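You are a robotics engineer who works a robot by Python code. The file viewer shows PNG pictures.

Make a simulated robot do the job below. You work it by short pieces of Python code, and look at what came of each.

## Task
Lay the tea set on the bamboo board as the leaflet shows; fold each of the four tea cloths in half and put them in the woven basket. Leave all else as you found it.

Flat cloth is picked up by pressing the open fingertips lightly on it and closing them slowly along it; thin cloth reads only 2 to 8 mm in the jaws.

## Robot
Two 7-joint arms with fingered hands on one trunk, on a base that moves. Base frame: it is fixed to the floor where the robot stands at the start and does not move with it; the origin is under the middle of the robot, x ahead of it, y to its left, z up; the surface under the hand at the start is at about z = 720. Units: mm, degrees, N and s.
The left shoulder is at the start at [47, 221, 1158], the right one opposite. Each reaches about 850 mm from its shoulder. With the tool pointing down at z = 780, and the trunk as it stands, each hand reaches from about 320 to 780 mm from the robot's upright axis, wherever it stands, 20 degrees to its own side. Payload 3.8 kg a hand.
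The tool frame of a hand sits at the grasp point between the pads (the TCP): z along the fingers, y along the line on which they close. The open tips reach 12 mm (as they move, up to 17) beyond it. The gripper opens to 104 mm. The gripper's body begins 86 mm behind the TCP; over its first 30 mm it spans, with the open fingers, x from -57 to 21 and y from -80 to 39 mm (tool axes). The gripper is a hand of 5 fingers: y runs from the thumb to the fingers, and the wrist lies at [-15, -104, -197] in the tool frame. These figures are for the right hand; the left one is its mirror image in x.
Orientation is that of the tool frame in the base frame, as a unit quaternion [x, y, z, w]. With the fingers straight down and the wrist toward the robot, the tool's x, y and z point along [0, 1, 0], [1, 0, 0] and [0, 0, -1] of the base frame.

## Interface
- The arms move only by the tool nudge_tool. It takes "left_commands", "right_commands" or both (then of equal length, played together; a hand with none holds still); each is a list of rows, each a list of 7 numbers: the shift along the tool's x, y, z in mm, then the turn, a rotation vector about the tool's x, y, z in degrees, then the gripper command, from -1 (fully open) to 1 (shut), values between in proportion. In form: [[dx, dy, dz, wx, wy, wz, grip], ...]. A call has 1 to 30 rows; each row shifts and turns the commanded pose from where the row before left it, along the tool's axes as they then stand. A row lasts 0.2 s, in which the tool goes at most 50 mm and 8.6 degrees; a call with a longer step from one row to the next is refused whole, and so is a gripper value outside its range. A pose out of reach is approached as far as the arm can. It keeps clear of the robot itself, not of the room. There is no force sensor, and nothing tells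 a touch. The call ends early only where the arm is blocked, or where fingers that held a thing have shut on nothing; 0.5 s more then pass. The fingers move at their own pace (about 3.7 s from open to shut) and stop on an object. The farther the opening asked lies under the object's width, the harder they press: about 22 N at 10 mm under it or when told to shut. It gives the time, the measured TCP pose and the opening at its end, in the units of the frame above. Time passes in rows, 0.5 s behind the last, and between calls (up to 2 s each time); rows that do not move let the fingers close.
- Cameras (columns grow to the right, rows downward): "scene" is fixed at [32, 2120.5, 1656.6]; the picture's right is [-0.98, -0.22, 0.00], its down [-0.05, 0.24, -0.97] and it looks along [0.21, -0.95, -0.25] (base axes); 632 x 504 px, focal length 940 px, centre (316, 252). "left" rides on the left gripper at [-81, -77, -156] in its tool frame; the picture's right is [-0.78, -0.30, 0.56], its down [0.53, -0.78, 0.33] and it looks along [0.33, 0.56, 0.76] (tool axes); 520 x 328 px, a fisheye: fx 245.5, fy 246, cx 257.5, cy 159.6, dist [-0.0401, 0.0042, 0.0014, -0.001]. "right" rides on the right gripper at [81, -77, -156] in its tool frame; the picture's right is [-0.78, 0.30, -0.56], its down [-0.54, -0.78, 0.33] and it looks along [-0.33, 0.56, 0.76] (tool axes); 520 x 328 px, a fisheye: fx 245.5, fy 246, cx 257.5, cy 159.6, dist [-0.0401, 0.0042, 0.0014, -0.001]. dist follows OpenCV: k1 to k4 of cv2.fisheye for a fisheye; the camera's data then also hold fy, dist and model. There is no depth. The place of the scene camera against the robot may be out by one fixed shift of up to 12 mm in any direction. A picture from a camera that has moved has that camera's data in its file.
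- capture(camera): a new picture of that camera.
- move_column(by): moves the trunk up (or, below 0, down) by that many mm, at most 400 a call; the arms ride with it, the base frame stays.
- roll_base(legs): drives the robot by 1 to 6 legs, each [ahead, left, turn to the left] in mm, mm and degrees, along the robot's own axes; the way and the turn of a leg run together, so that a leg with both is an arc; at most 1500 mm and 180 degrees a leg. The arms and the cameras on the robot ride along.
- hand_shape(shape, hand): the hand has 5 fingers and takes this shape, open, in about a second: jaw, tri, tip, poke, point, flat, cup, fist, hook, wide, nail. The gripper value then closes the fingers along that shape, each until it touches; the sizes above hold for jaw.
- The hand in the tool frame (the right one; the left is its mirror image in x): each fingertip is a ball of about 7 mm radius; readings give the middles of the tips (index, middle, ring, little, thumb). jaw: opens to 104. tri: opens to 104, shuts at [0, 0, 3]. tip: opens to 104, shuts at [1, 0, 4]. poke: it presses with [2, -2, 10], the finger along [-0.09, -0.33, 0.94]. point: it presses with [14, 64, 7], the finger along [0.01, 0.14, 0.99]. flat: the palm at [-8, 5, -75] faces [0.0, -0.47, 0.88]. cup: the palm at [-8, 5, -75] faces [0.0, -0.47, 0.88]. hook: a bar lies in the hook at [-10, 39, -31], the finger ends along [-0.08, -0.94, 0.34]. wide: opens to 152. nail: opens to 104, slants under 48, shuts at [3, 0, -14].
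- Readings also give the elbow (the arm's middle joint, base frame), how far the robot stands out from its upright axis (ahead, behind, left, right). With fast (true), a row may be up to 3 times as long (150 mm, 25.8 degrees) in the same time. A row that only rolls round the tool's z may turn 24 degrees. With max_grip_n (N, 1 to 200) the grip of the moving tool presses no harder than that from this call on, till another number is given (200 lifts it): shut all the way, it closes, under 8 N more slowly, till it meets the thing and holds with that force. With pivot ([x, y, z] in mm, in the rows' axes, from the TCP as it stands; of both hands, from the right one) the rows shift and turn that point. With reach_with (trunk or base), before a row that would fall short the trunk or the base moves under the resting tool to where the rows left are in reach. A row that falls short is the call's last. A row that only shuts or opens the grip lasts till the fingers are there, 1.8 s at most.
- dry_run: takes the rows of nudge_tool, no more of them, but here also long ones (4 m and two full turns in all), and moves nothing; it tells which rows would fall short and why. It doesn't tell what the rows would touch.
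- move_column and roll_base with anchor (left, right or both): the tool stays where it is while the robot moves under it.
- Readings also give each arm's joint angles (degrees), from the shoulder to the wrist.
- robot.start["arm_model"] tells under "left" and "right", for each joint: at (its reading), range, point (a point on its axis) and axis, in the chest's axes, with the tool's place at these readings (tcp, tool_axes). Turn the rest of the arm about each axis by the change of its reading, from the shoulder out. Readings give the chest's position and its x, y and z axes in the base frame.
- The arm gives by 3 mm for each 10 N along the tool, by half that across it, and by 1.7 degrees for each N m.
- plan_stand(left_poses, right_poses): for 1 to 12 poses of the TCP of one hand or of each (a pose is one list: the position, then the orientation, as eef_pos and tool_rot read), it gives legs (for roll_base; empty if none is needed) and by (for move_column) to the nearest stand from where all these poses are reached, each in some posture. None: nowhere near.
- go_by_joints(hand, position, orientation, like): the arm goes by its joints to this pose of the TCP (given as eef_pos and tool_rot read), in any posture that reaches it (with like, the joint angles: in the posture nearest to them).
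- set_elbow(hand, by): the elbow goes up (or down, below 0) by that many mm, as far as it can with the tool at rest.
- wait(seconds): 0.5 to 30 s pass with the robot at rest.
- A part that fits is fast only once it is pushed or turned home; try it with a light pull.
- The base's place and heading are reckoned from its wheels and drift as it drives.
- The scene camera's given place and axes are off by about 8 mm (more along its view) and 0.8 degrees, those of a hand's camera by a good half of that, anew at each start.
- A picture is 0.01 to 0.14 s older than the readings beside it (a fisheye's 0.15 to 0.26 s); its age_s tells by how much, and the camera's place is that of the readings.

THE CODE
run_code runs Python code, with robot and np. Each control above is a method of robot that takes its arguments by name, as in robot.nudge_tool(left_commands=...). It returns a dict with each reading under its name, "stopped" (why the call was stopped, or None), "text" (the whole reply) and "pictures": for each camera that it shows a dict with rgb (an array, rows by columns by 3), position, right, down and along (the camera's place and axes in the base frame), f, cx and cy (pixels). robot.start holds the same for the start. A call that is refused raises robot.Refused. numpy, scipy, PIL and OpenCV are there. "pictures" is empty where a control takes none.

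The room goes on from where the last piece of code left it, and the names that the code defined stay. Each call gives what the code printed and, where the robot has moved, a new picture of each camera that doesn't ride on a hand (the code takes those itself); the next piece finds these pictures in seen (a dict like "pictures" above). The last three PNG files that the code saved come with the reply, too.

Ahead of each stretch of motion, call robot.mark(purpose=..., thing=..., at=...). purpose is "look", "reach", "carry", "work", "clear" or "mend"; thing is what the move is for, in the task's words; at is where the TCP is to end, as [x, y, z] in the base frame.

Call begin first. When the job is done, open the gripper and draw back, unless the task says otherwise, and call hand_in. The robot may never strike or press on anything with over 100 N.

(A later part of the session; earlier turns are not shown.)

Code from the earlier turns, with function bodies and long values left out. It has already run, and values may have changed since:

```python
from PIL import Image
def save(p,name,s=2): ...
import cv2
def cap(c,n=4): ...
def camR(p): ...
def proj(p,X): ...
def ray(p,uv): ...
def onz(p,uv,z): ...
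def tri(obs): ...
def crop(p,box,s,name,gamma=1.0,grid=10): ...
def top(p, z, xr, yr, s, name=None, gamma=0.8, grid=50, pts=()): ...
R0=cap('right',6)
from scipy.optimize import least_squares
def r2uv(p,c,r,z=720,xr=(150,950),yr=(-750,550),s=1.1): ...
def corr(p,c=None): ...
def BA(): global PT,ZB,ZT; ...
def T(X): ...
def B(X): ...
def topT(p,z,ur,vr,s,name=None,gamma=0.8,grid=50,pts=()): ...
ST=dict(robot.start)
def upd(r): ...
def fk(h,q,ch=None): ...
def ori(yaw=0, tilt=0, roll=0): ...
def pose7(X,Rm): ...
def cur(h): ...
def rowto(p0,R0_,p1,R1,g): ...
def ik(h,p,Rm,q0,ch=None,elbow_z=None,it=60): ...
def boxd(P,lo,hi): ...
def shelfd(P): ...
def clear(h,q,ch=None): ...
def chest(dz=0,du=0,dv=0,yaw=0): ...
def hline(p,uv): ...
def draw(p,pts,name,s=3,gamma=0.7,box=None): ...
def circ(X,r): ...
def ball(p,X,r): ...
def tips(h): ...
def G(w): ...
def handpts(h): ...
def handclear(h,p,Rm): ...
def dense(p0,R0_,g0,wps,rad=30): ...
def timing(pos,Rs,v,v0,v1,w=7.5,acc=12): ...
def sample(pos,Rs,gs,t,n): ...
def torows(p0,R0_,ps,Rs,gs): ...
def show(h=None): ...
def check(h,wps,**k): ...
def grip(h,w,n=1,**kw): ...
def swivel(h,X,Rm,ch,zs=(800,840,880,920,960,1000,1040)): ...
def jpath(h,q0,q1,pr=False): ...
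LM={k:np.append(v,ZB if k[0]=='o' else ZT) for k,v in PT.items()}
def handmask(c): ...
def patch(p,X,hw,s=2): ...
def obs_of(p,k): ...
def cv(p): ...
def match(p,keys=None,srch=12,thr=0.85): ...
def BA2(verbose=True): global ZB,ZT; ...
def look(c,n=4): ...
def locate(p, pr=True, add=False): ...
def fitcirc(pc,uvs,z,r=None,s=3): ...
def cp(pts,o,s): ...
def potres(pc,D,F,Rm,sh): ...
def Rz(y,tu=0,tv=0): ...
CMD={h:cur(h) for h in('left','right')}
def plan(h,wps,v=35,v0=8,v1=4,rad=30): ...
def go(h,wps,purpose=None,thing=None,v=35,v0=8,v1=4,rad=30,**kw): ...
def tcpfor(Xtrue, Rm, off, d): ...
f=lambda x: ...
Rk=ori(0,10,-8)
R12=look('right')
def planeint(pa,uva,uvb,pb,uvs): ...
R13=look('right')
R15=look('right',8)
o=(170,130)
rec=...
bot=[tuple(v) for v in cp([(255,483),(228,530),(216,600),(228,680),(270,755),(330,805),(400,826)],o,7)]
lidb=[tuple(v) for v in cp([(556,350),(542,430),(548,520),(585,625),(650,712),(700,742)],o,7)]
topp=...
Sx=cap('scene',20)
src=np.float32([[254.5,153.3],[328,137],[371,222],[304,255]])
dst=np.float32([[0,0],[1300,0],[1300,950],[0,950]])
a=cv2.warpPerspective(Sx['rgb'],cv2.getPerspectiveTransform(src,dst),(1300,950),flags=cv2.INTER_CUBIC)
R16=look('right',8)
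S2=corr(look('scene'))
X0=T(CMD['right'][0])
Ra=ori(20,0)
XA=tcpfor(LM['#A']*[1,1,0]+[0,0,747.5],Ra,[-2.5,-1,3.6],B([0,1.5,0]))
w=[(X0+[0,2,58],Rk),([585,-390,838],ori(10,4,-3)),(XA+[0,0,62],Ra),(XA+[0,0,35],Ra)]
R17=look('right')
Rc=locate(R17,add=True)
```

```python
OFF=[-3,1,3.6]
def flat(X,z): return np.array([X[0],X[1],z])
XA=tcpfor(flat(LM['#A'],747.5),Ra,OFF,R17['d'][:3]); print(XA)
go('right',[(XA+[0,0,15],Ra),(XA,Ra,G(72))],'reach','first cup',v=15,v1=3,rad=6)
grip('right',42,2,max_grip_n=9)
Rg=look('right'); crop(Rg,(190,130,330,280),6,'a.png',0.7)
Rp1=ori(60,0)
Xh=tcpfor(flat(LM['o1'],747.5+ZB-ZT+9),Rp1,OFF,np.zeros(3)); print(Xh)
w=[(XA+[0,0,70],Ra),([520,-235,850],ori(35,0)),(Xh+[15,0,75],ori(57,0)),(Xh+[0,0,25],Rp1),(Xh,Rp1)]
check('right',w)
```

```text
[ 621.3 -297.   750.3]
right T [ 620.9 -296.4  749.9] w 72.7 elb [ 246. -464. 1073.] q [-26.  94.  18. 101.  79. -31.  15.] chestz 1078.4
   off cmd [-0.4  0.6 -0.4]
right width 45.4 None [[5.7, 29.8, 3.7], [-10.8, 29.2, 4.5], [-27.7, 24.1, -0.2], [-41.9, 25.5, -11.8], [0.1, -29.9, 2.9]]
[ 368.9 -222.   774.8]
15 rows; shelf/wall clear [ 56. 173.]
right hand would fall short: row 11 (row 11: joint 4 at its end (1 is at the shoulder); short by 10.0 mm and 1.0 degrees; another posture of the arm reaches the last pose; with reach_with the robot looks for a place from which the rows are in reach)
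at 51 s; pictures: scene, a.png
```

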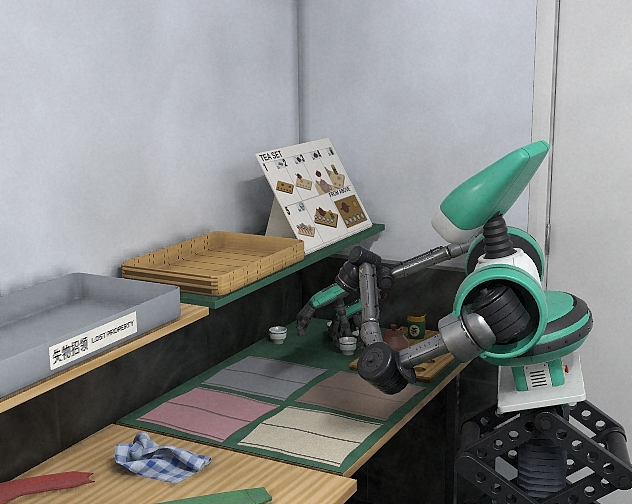

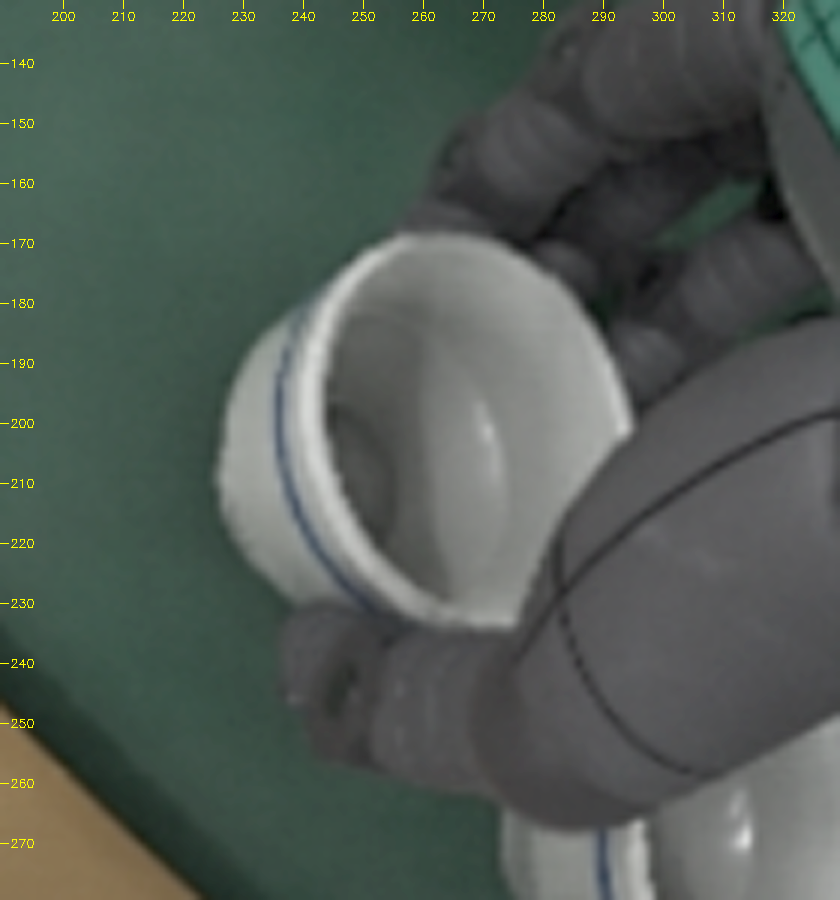

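```python
for yw in (70,78):
    Rp1=ori(yw,0); Xh=tcpfor(flat(LM['o1'],747.5+ZB-ZT+9),Rp1,OFF,np.zeros(3))
    w=[(XA+[0,0,70],Ra),([520,-235,850],ori(45,0)),(Xh+[25,0,65],ori(yw-3,0)),(Xh+[0,0,25],Rp1),(Xh+[0,0,-13],Rp1)]
    check('right',w)
    print(swivel('right',Xh,Rp1,None,(850,900,950,1000)))
```

```text
15 rows; shelf/wall clear [ 55. 173.]
every row is in reach
[(array([  44., -367.,  850.]), array([-22.,  26.,  42., 140.,  77., -93., -50.])), (array([  38., -414.,  900.]), array([-33.,  36.,  44., 140.,  83., -81., -48.])), (array([  41., -446.,  950.]), array([-44.,  44.,  49., 140.,  89., -70., -47.])), (array([  51., -467., 1000.]), array([-57.,  51.,  56., 140.,  94., -60., -48.]))]
15 rows; shelf/wall clear [ 55. 173.]
every row is in reach
[(array([  59., -374.,  850.]), array([-20.,  28.,  40., 137.,  80., -97., -56.])), (array([  54., -420.,  900.]), array([-31.,  39.,  43., 137.,  87., -84., -54.])), (array([  57., -451.,  950.]), array([-42.,  47.,  48., 137.,  93., -73., -54.])), (array([  66., -471., 1000.]), array([-56.,  54.,  55., 137.,  99., -63., -55.]))]
at 51 s; pictures: scene
```

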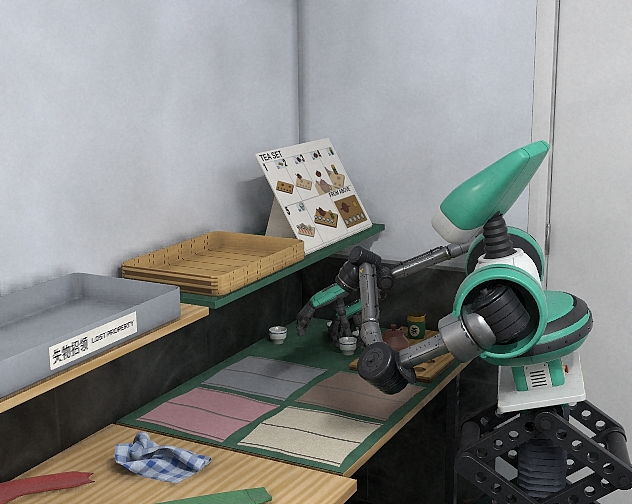

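```python
Rp1=ori(70,0); Xh=tcpfor(flat(LM['o1'],747.5+ZB-ZT+9),Rp1,OFF,np.zeros(3))
w=[(XA+[0,0,70],Ra),([520,-235,850],ori(45,0)),(Xh+[25,0,65],ori(67,0)),(Xh+[0,0,25],Rp1),(Xh,Rp1)]
go('right',w,'carry','first cup',v=35,v0=4,rad=25)
R18=look('right',8); Rc=locate(R18,add=True); print(ST['right_fingertips'])
draw(Rc,[circ(LM['o%d'%i],18.2) for i in range(1,6)],'a.png',3)
crop(R18,(190,130,330,280),7,'b.png',0.7)
```

```text
right T [ 368.8 -222.2  775. ] w 42.8 elb [  38. -426.  917.] q [-37.  39.  46. 140.  86. -77. -48.] chestz 1078.0
   off cmd [-0.1  0.4  0.2]
right 11 marks; d [-0.5 -4.8 -0. ] [0.08, 0.28, -0.09] rms 0.47
[[5.7, 29.8, 3.7], [-10.6, 30.1, 4.2], [-27.0, 22.9, 0.5], [-42.5, 25.0, -12.0], [0.1, -29.9, 2.9]]
at 54 s; pictures: scene, a.png, b.png
```

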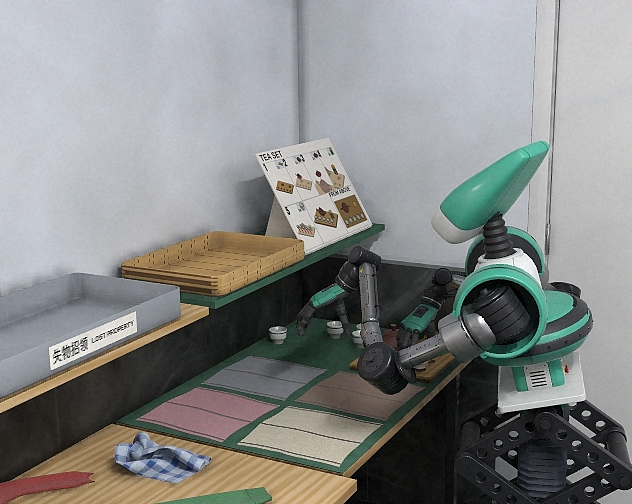

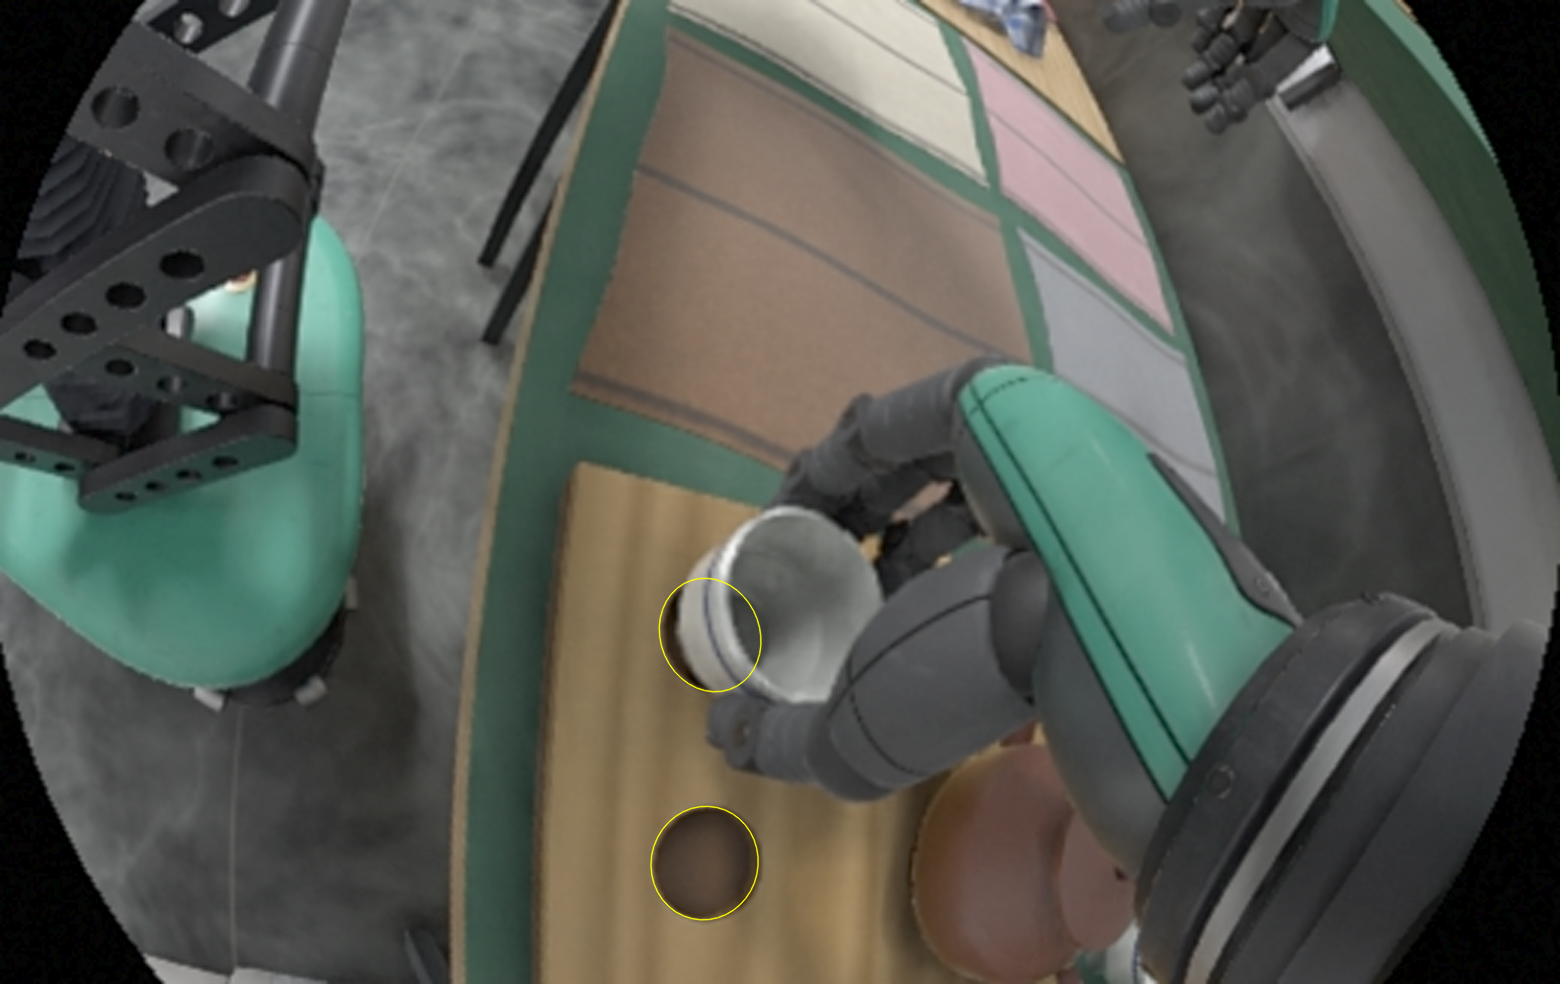

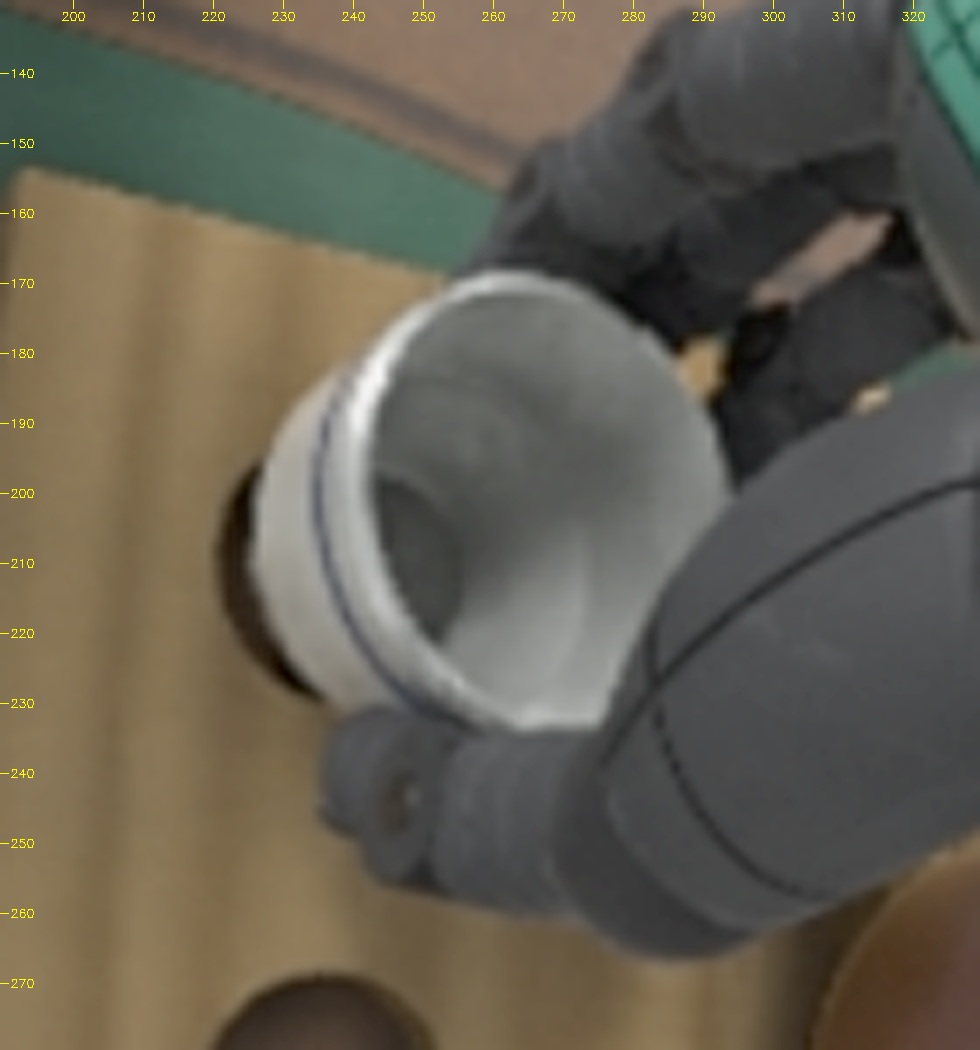

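```python
o=(190,130)
rimp=[tuple(v) for v in cp([(505,269),(440,288),(385,345),(352,440),(358,550),(400,650),(470,715),(580,293),(660,352),(712,425),(733,490)],o,7)]
for z in (779.5,781.6,783.5): print(z,fitcirc(Rc,rimp,z,s=1))
print('recess',fitcirc(Rc,[tuple(v) for v in cp([(250,468),(222,510),(215,565),(228,620),(262,668),(310,697)],o,7)],ZB,18.2,s=1),T(LM['o1']))
print(fitcirc(cv(R17),[(715,553),(665,578),(641,635),(660,705),(728,739),(785,712),(805,655),(780,585)],757.2))
def intool(h,p,Xt): return p['R'].T@(B(Xt)-p['tcp']-p['d'][:3])
c=fitcirc(Rc,rimp,781.6,s=1)[0]; print(intool('right',R18,[c[0],c[1],781.6]))
```

```text
779.5 (array([ 375.8, -222.9,   27.4]), np.float64(0.8))
781.6 (array([ 374.3, -223.6,   27. ]), np.float64(0.8))
783.5 (array([ 372.9, -224.2,   26.7]), np.float64(0.8))
recess (array([ 373.1, -222.5,   25. ]), np.float64(0.1)) [ 372.  -222.7  733. ]
(array([ 623.7, -298.4,   28.2]), np.float64(0.9))
[-4.5  5.3 -6.6]
at 54 s; pictures: none, as the robot has not moved
```

```python
c13=corr(R13); c12=corr(R12)
def c3(pts): return cp(pts,(0,0),3)
CV=[(c13,c3([(390,351),(320,385),(291,455),(320,540),(420,590),(495,555),(521,485),(480,395)]),c3([(360,478),(332,490),(330,525),(365,560),(400,560),(413,530),(400,495)])),
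    (c12,c3([(215,566),(160,605),(138,680),(170,760),(250,796),(320,760),(340,690),(300,610)]),c3([(228,657),(198,675),(192,705),(210,737),(240,745),(268,722),(270,690),(255,666)])),
    (cv(R17),c3([(715,553),(665,578),(641,635),(660,705),(728,739),(785,712),(805,655),(780,585)]),c3([(672,623),(695,635),(705,660),(697,688)]))]
def cupres(pc,rim,bot,F,Rm,sh):
    o=Rm.T@(pc['position']-F); res=[]
    for pts,r,H in ((rim,sh[0],39.),(bot,sh[1],sh[2])):
        for uv in pts:
            d=Rm.T@ray(pc,uv); X=o+d*(H-o[2])/d[2]; res.append(np.hypot(X[0],X[1])-r)
    return res
s=least_squares(lambda x: sum([cupres(*CV[i],B([x[3+2*i],x[4+2*i],ZT]),np.eye(3),x[:3]) for i in range(3)],[]),[28,12,10,730,-423,617,-375,623,-298]); print(s.x,np.std(s.fun)); CS=s.x[:3]
def cupfit(pc,rim,bot,zf,x0):
    s=least_squares(lambda x: cupres(pc,rim,bot,B(x[:3]),Rz(0,x[3],x[4]),CS)+[(x[2]-zf)/2,x[3]/8,x[4]/8],[x0[0],x0[1],zf,0,0]); print('foot,tilt',s.x,np.std(s.fun).round(2)); return s.x
bot=cp([(385,478),(430,500),(460,560),(452,625)],o,7)
x=cupfit(Rc,rimp,bot,ZT+24.3,[372,-222])
```

```text
[  27.8   12.4    4.1  729.8 -423.3  617.3 -375.1  623.5 -297.9] 0.6480311775945827
foot,tilt [ 372.  -225.2  743.5    3.2    1.5] 0.37
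at 54 s; pictures: none, as the robot has not moved
```

```python
X0=T(CMD['right'][0])+[-0.3,2.2,0]
go('right',[(X0+[0,0,-5],Rp1),(X0+[0,0,-14],Rp1)],'carry','first cup',v=4,v0=3,v1=2,rad=2)
R19=look('right',8); Rc=locate(R19); print(ST['right_fingertips'])
crop(R19,(190,130,330,280),7,'b.png',0.7)
```

```text
right T [ 368.2 -220.   761.3] w 43.6 elb [  36. -424.  916.] q [-37.  39.  43. 139.  84. -75. -49.] chestz 1078.1
   off cmd [-0.4  0.4  0.5]
right 11 marks; d [-0.7 -3.3  0.5] [0.09, 0.22, -0.18] rms 0.53
[[5.7, 29.8, 3.7], [-10.8, 29.1, 3.8], [-27.0, 22.9, 0.5], [-42.5, 25.0, -12.0], [0.1, -31.6, 3.3]]
at 55 s; pictures: scene, b.png
```

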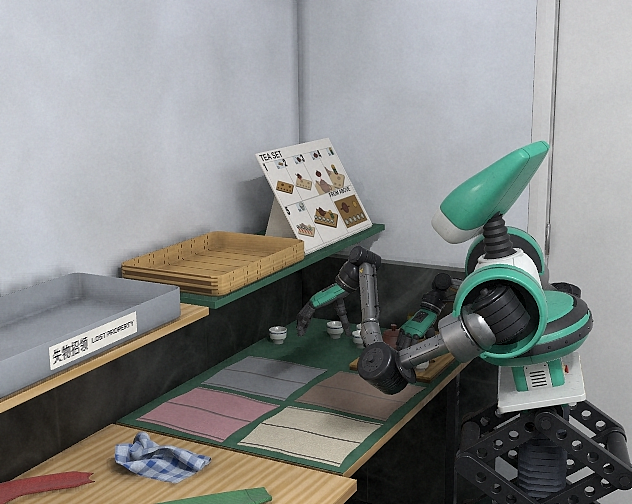

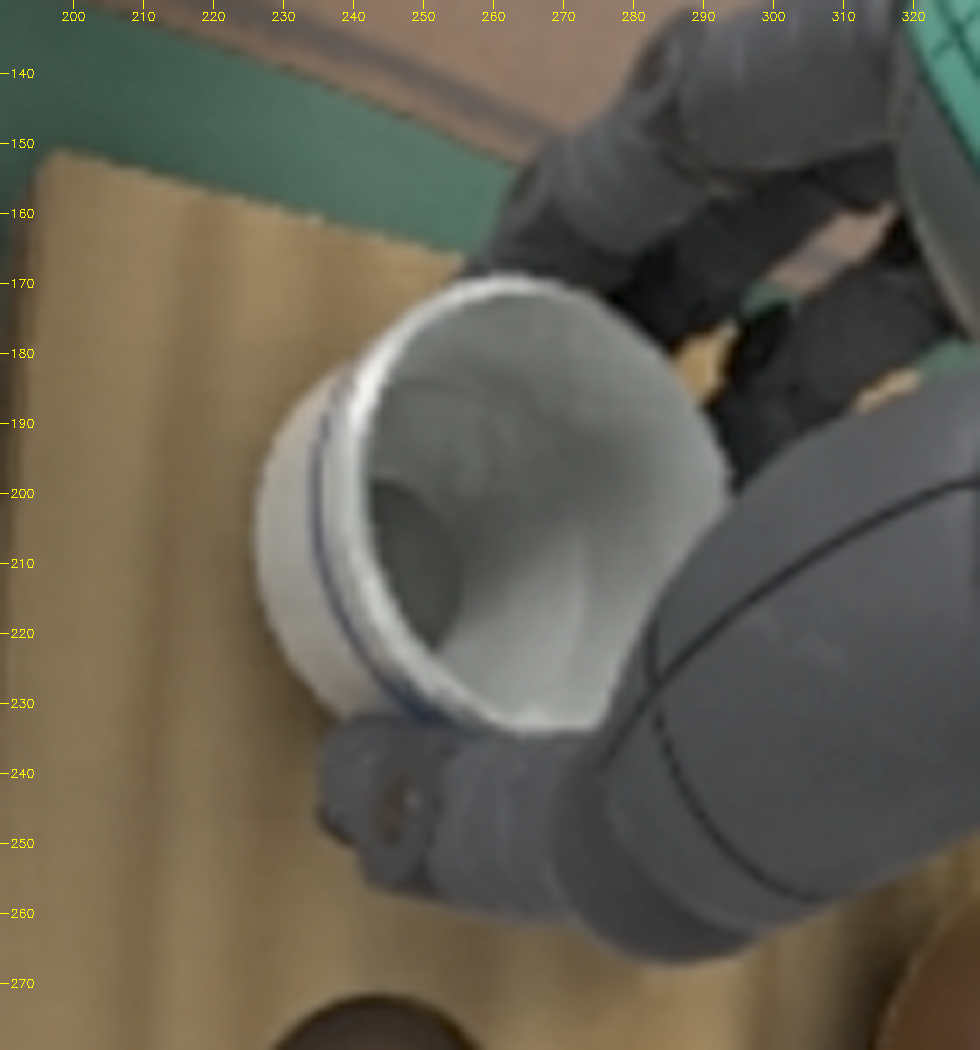

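```python
X0=T(CMD['right'][0])
robot.mark(purpose='clear',thing='first cup',at=B(X0+[15,0,70]).tolist())
grip('right',72,1)
XB=tcpfor(flat(LM['#B'],747.5),Ra,[-3,2,3.6],B([0,2.5,0.7])); print(XB)
w=[(X0+[0,0,30],Rp1),(X0+[30,0,82],ori(65,0),G(76)),([520,-300,858],ori(38,0)),(XB+[0,0,75],Ra),(XB+[0,0,35],Ra)]
check('right',w)
go('right',w,'reach','second cup',v=35,v0=6,rad=22)
R20=look('right'); Rc=locate(R20,add=True)
draw(Rc,[circ(LM['#'+k],27.7) for k in 'BCE']+[ball(Rc,x+R20.get('d',np.zeros(3))[:3],7) for x in tips('right')],'a.png',3)
S2=corr(look('scene')); crop(S2,(380,300,480,385),10,'c.png',0.7)
```

```text
right width 74.2 None [[6.3, 43.1, 3.7], [-11.0, 43.2, 3.9], [-28.4, 44.2, 0.1], [-41.8, 45.1, -13.5], [-0.7, -45.0, 3.5]]
[ 613.6 -371.2  750.4]
15 rows; shelf/wall clear [55. 99.]
every row is in reach
right T [ 612.7 -370.8  785.6] w 78.1 elb [ 195. -471. 1000.] q [-19.  74.  30.  97.  81. -52.  -7.] chestz 1076.9
   off cmd [-0.9  0.4  0.2]
right 4 marks; d [0.4 1.1 1.1] [0.12, -0.04, -0.06] rms 0.3
at 60 s; pictures: scene, a.png, c.png
```

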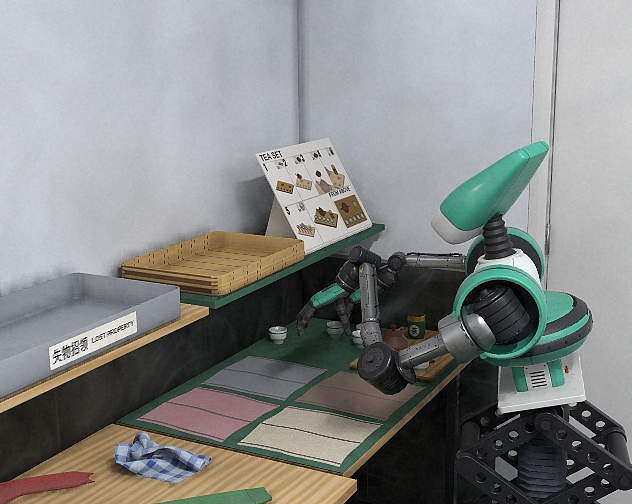

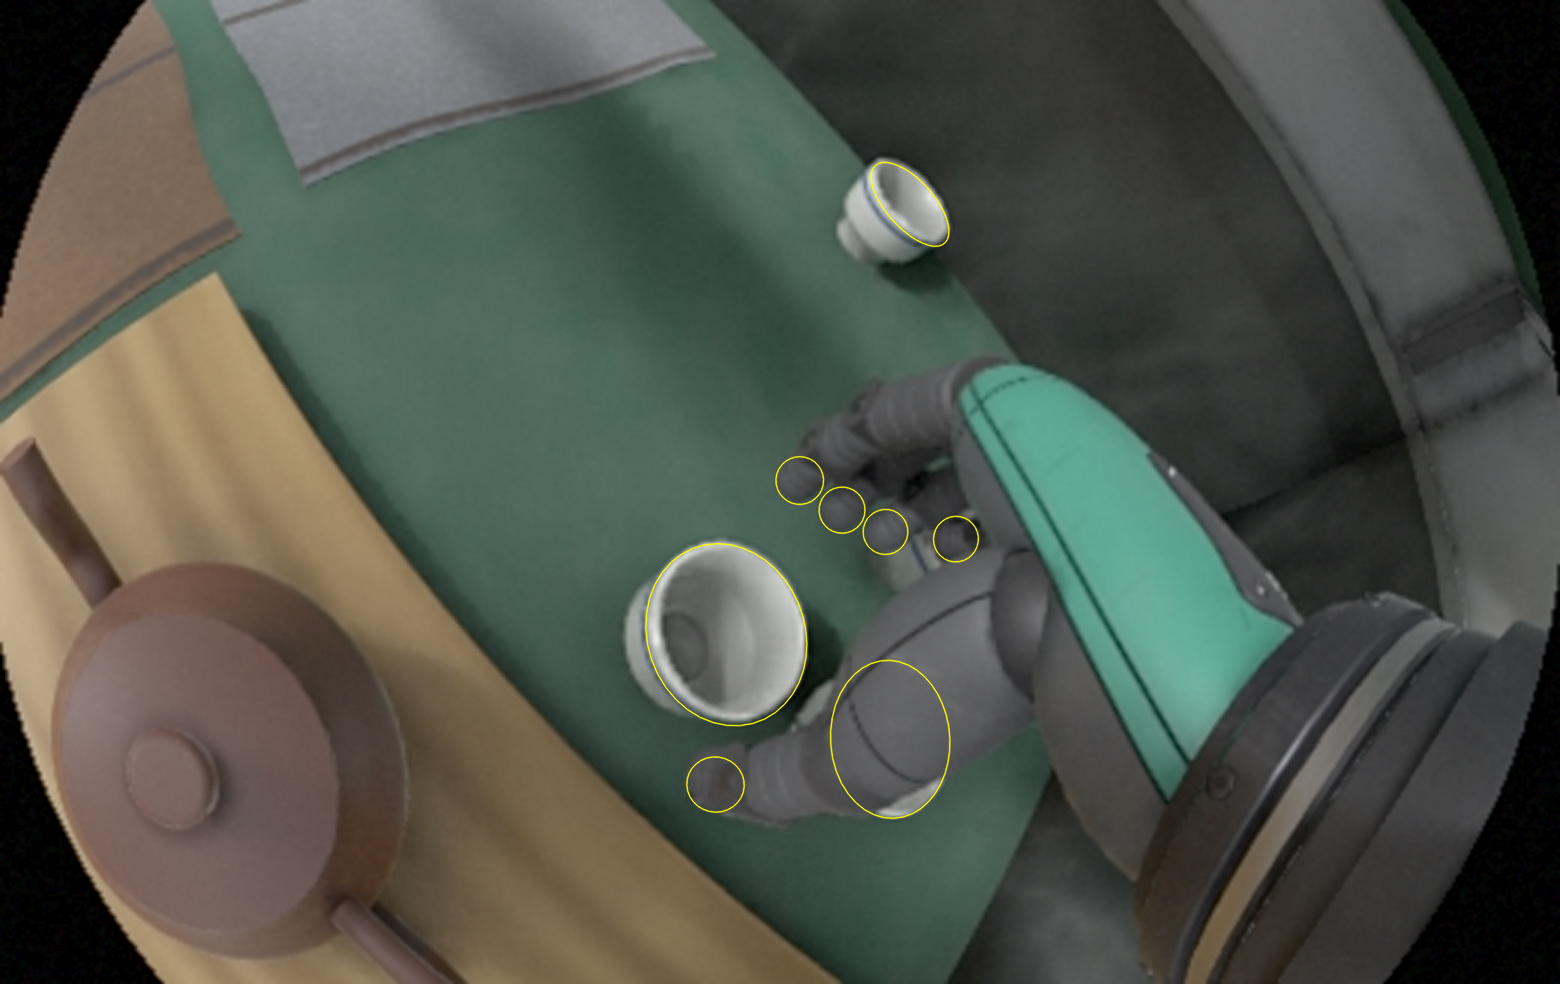

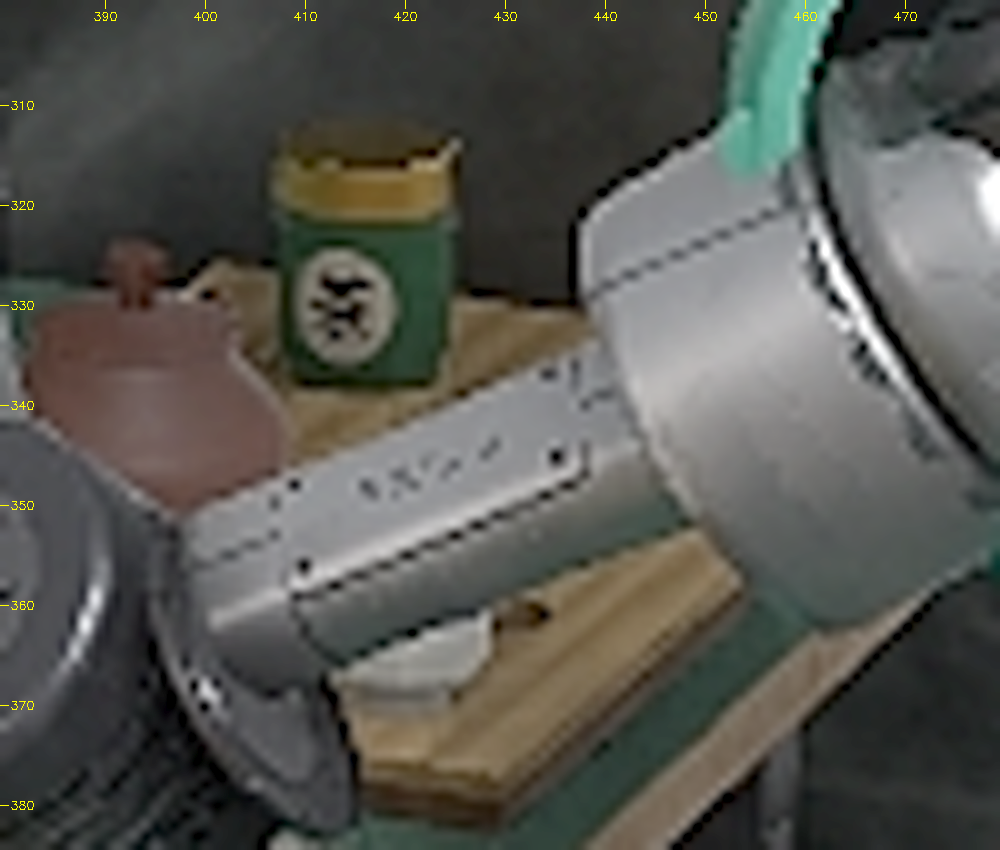

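```python
OFF=[-3.5,2.5,3.6]
XB=tcpfor(flat(LM['#B'],747.5),Ra,OFF,R20['d'][:3])+[0.7,0,0]; print(XB)
go('right',[(XB+[0,0,15],Ra),(XB,Ra,G(72))],'reach','second cup',v=15,v1=3,rad=6)
grip('right',42,2,max_grip_n=9); zg=ST['right_eef_pos'][2]
Rg=look('right'); crop(Rg,(190,130,330,280),5,'a.png',0.7)
Rp=ori(46,0); Xh=tcpfor(flat(LM['o2'],747.5+ZB-ZT+9),Rp,OFF,B([-0.5,-2.5,0.5])); print(Xh)
w=[(XB+[0,0,80],Ra),([500,-358,868],ori(33,0)),(Xh+[12,-12,68],Rp),(Xh+[0,0,25],Rp),(Xh,Rp)]
check('right',w)
```

```text
[ 613.2 -369.5  750. ]
right T [ 612.3 -369.8  750.6] w 73.1 elb [ 199. -471. 1000.] q [-18.  75.  23.  95.  81. -45.  -8.] chestz 1076.8
   off cmd [-1.  -0.3  0.6]
right width 43.6 None [[5.8, 29.0, 4.2], [-11.4, 29.6, 4.4], [-28.6, 21.6, 0.9], [-43.2, 25.0, -11.8], [0.5, -31.0, 3.0]]
[ 368.5 -292.   774.3]
14 rows; shelf/wall clear [56. 97.]
every row is in reach
at 63 s; pictures: scene, a.png
```

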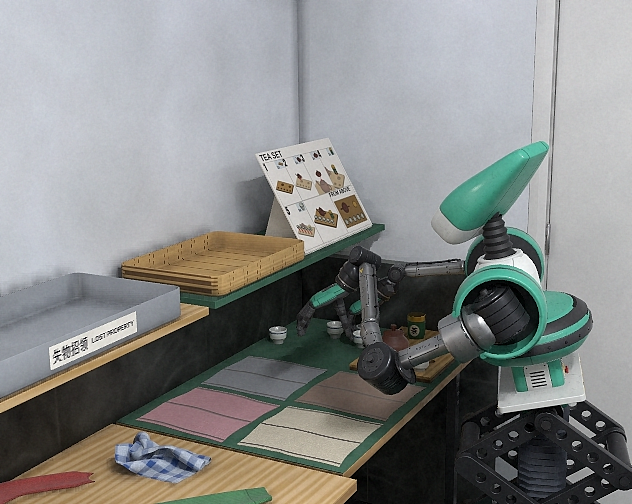

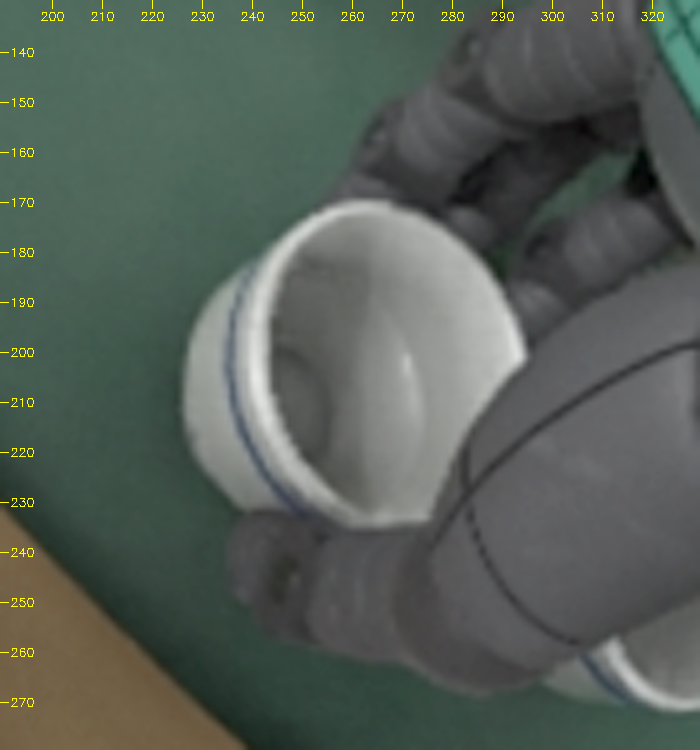

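```python
go('right',w,'carry','second cup',v=35,v0=4,rad=25)
R21=look('right',8); Rc=locate(R21,add=True)
FO=np.array([-2.9,2.5,32.])
def footnow(p): return p['tcp']+p.get('d',np.zeros(6))[:3]+p['R']@FO
F=footnow(R21); print('foot',T(F),'recess',T(LM['o2']))
draw(Rc,[circ(LM['o%d'%i],18.2) for i in range(1,6)]+[circ(F+[0,0,39],27.8),circ(F+[0,0,4.1],12.4),circ(LM['o1']+[0,0,35],27.8)],'a.png',6,box=(130,60,350,328))
```

```text
right T [ 367.8 -291.7  775. ] w 43.6 elb [ -13. -379.  894.] q [-37.  24.  55. 140.  79. -79. -40.] chestz 1078.3
   off cmd [-0.6  0.3  0.7]
right 9 marks; d [-1.6 -2.7 -0.3] [-0.09, 0.17, -0.2] rms 0.49
foot [ 369.9 -294.6  742.7] recess [ 372.2 -295.1  733. ]
at 67 s; pictures: scene, a.png
```

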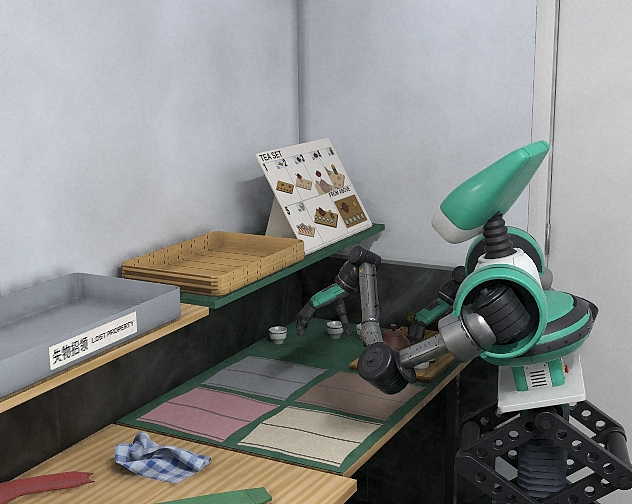

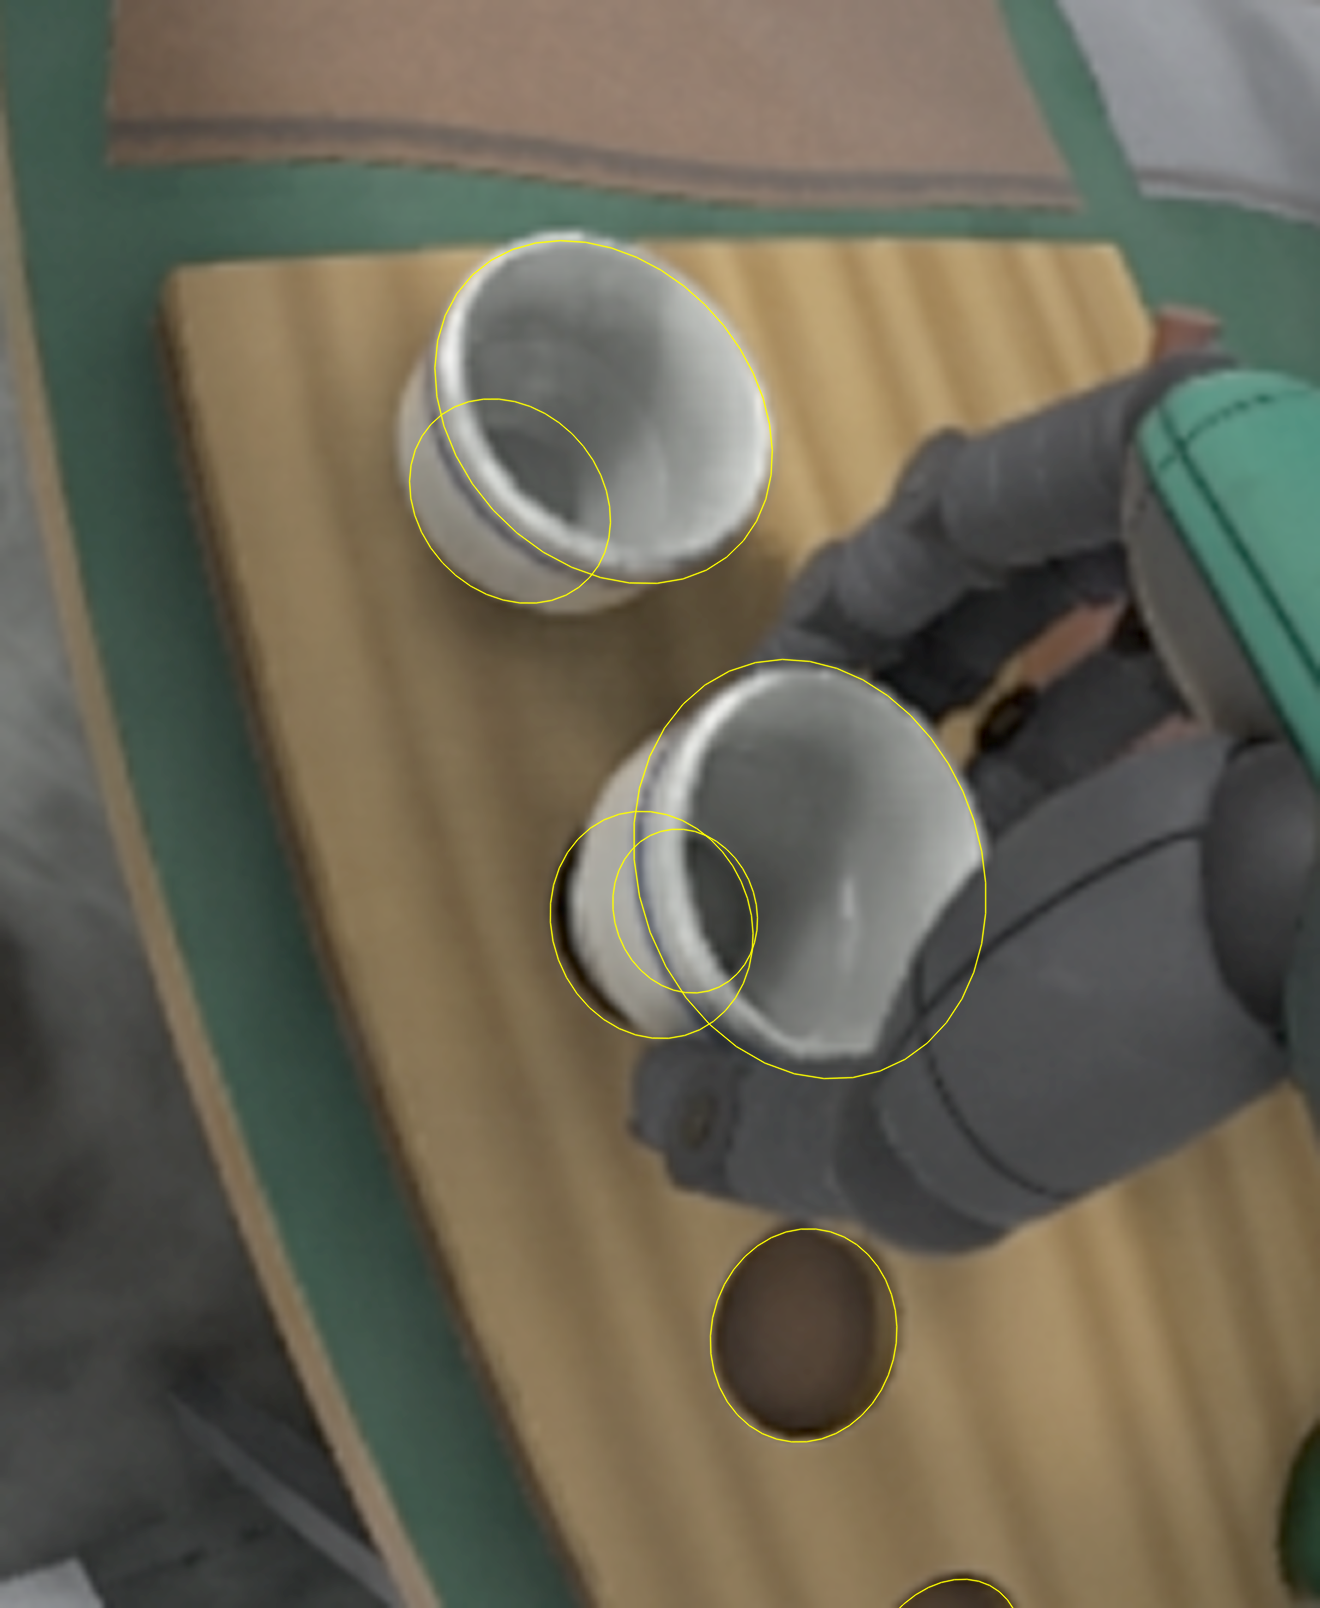

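```python
X0=T(CMD['right'][0])+[1.6,-0.5,0]
go('right',[(X0+[0,0,-5],Rp),(X0+[0,0,-14.2],Rp)],'carry','second cup',v=4,v0=3,v1=2,rad=2)
print(zg+ZB-4-ZT)
R22=look('right',4); crop(R22,(190,130,330,280),5,'b.png',0.7)
```

```text
right T [ 369.2 -292.3  761.2] w 43.6 elb [ -15. -376.  892.] q [-37.  23.  53. 138.  77. -77. -42.] chestz 1078.4
   off cmd [-0.9  0.1  1.1]
761.1090058164572
at 68 s; pictures: scene, b.png
```

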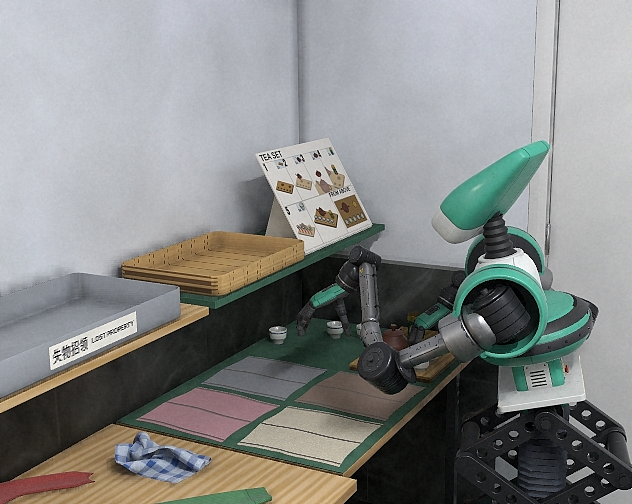

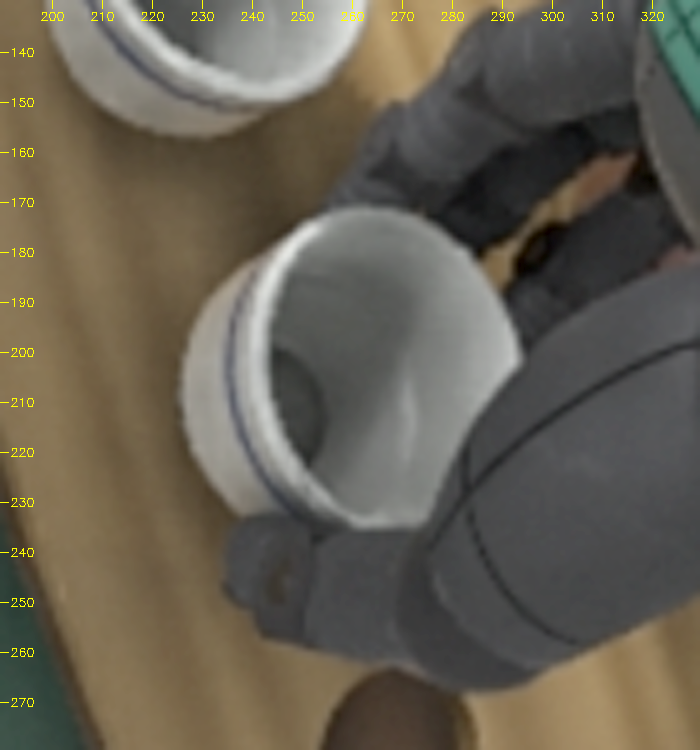

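```python
X0=T(CMD['right'][0])
robot.mark(purpose='clear',thing='second cup',at=B(X0+[5,-10,80]).tolist())
grip('right',66,1)
Ra=ori(12,0)
XC=tcpfor(flat(LM['#C'],747.5),Ra,OFF,B([0,3,0.7])); print(XC)
w=[(X0+[0,0,32],Rp),(X0+[10,-25,82],ori(42,0),G(76)),([510,-385,852],ori(25,0)),(XC+[0,0,75],Ra),(XC+[0,0,35],Ra)]
check('right',w)
go('right',w,'reach','third cup',v=35,v0=6,rad=22)
R23=look('right'); Rc=locate(R23,add=True)
draw(Rc,[circ(LM['#'+k],27.7) for k in 'CE']+[circ(B([729.7,-418.3,757.3]),27.7)]+[ball(Rc,x+R23.get('d',np.zeros(3))[:3],7) for x in tips('right')],'a.png',3)
```

```text
right width 67.0 None [[5.4, 40.4, 4.5], [-10.3, 40.5, 4.3], [-28.0, 40.8, 0.6], [-41.4, 41.9, -12.4], [-0.1, -40.4, 2.8]]
[ 632.6 -439.7  750.4]
15 rows; shelf/wall clear [45. 42.]
every row is in reach
right T [ 632.1 -439.2  784.9] w 77.8 elb [ 205. -470. 1004.] q [-13.  76.  26.  85.  84. -51. -10.] chestz 1078.0
   off cmd [-0.5  0.5 -0.5]
no landmarks
at 73 s; pictures: scene, a.png
```

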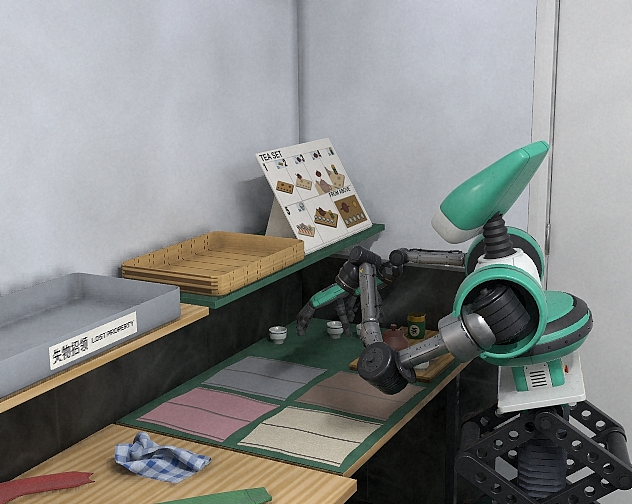

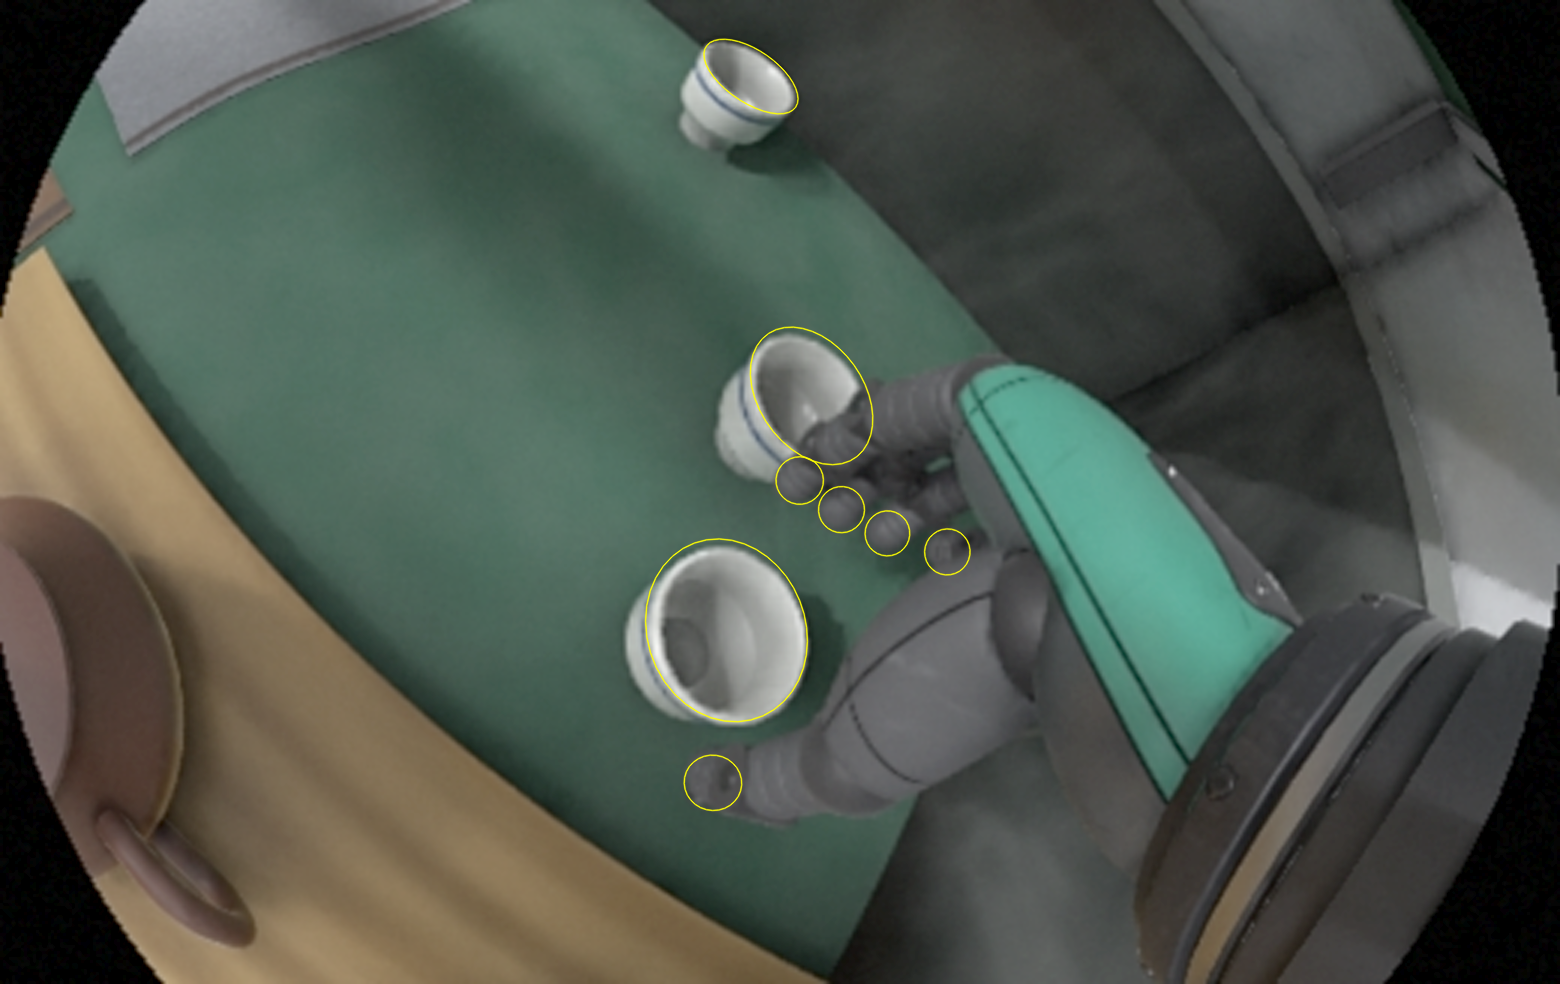

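```python
XC=XC+[-0.5,0.5,0]
go('right',[(XC+[0,0,15],Ra),(XC,Ra,G(72))],'reach','third cup',v=15,v1=3,rad=6)
grip('right',42,2,max_grip_n=9); zg=ST['right_eef_pos'][2]
Rg=look('right'); crop(Rg,(190,130,330,280),5,'b.png',0.7)
Rp=ori(28,0); Xh=tcpfor(flat(LM['o3'],747.5+ZB-ZT+9),Rp,OFF,B([-1.5,-1.5,0.3])); print(Xh)
w=[(XC+[0,0,75],Ra),([505,-400,855],ori(20,0)),(Xh+[15,-5,68],Rp),(Xh+[0,0,25],Rp),(Xh,Rp)]
rows,_=plan('right',w); dr=robot.dry_run(right_commands=rows)['text']; print(dr.split('\n')[0])
if dr.startswith('every') and 40<ST['right_grip_width']<52:
    go('right',w,'carry','third cup',v=35,v0=4,rad=25)
    R24=look('right',8); Rc=locate(R24,add=True)
    F=footnow(R24); print('foot',T(F),'recess',T(LM['o3']))
    draw(Rc,[circ(LM['o%d'%i],18.2) for i in range(3,6)]+[circ(F+[0,0,39],27.8),circ(F+[0,0,4.1],12.4)]+[circ(LM[k]+[0,0,35],27.8) for k in('o1','o2')],'a.png',5,box=(90,30,380,328))
```

```text
right T [ 631.  -438.8  750.5] w 71.3 elb [ 209. -470. 1006.] q [-11.  77.  18.  83.  86. -45. -11.] chestz 1078.5
   off cmd [-1.1  0.4  0.1]
right width 44.3 None [[5.6, 28.6, 3.8], [-10.8, 29.4, 3.5], [-28.6, 22.6, 0.3], [-42.7, 25.4, -12.2], [-0.2, -30.8, 2.2]]
[ 369.8 -364.   774.5]
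every row is in reach
right T [ 368.7 -363.4  775.3] w 42.5 elb [ -26. -359.  885.] q [-36.  19.  63. 135.  76. -78. -34.] chestz 1078.0
   off cmd [-1.2  0.6  0.8]
right 2 marks; d [ 0.2 -0.6  0.4] [0.02, -0.09, -0.23] rms 0.33
foot [ 372.2 -365.3  743.7] recess [ 372.2 -367.4  733. ]
at 79 s; pictures: scene, b.png, a.png
```

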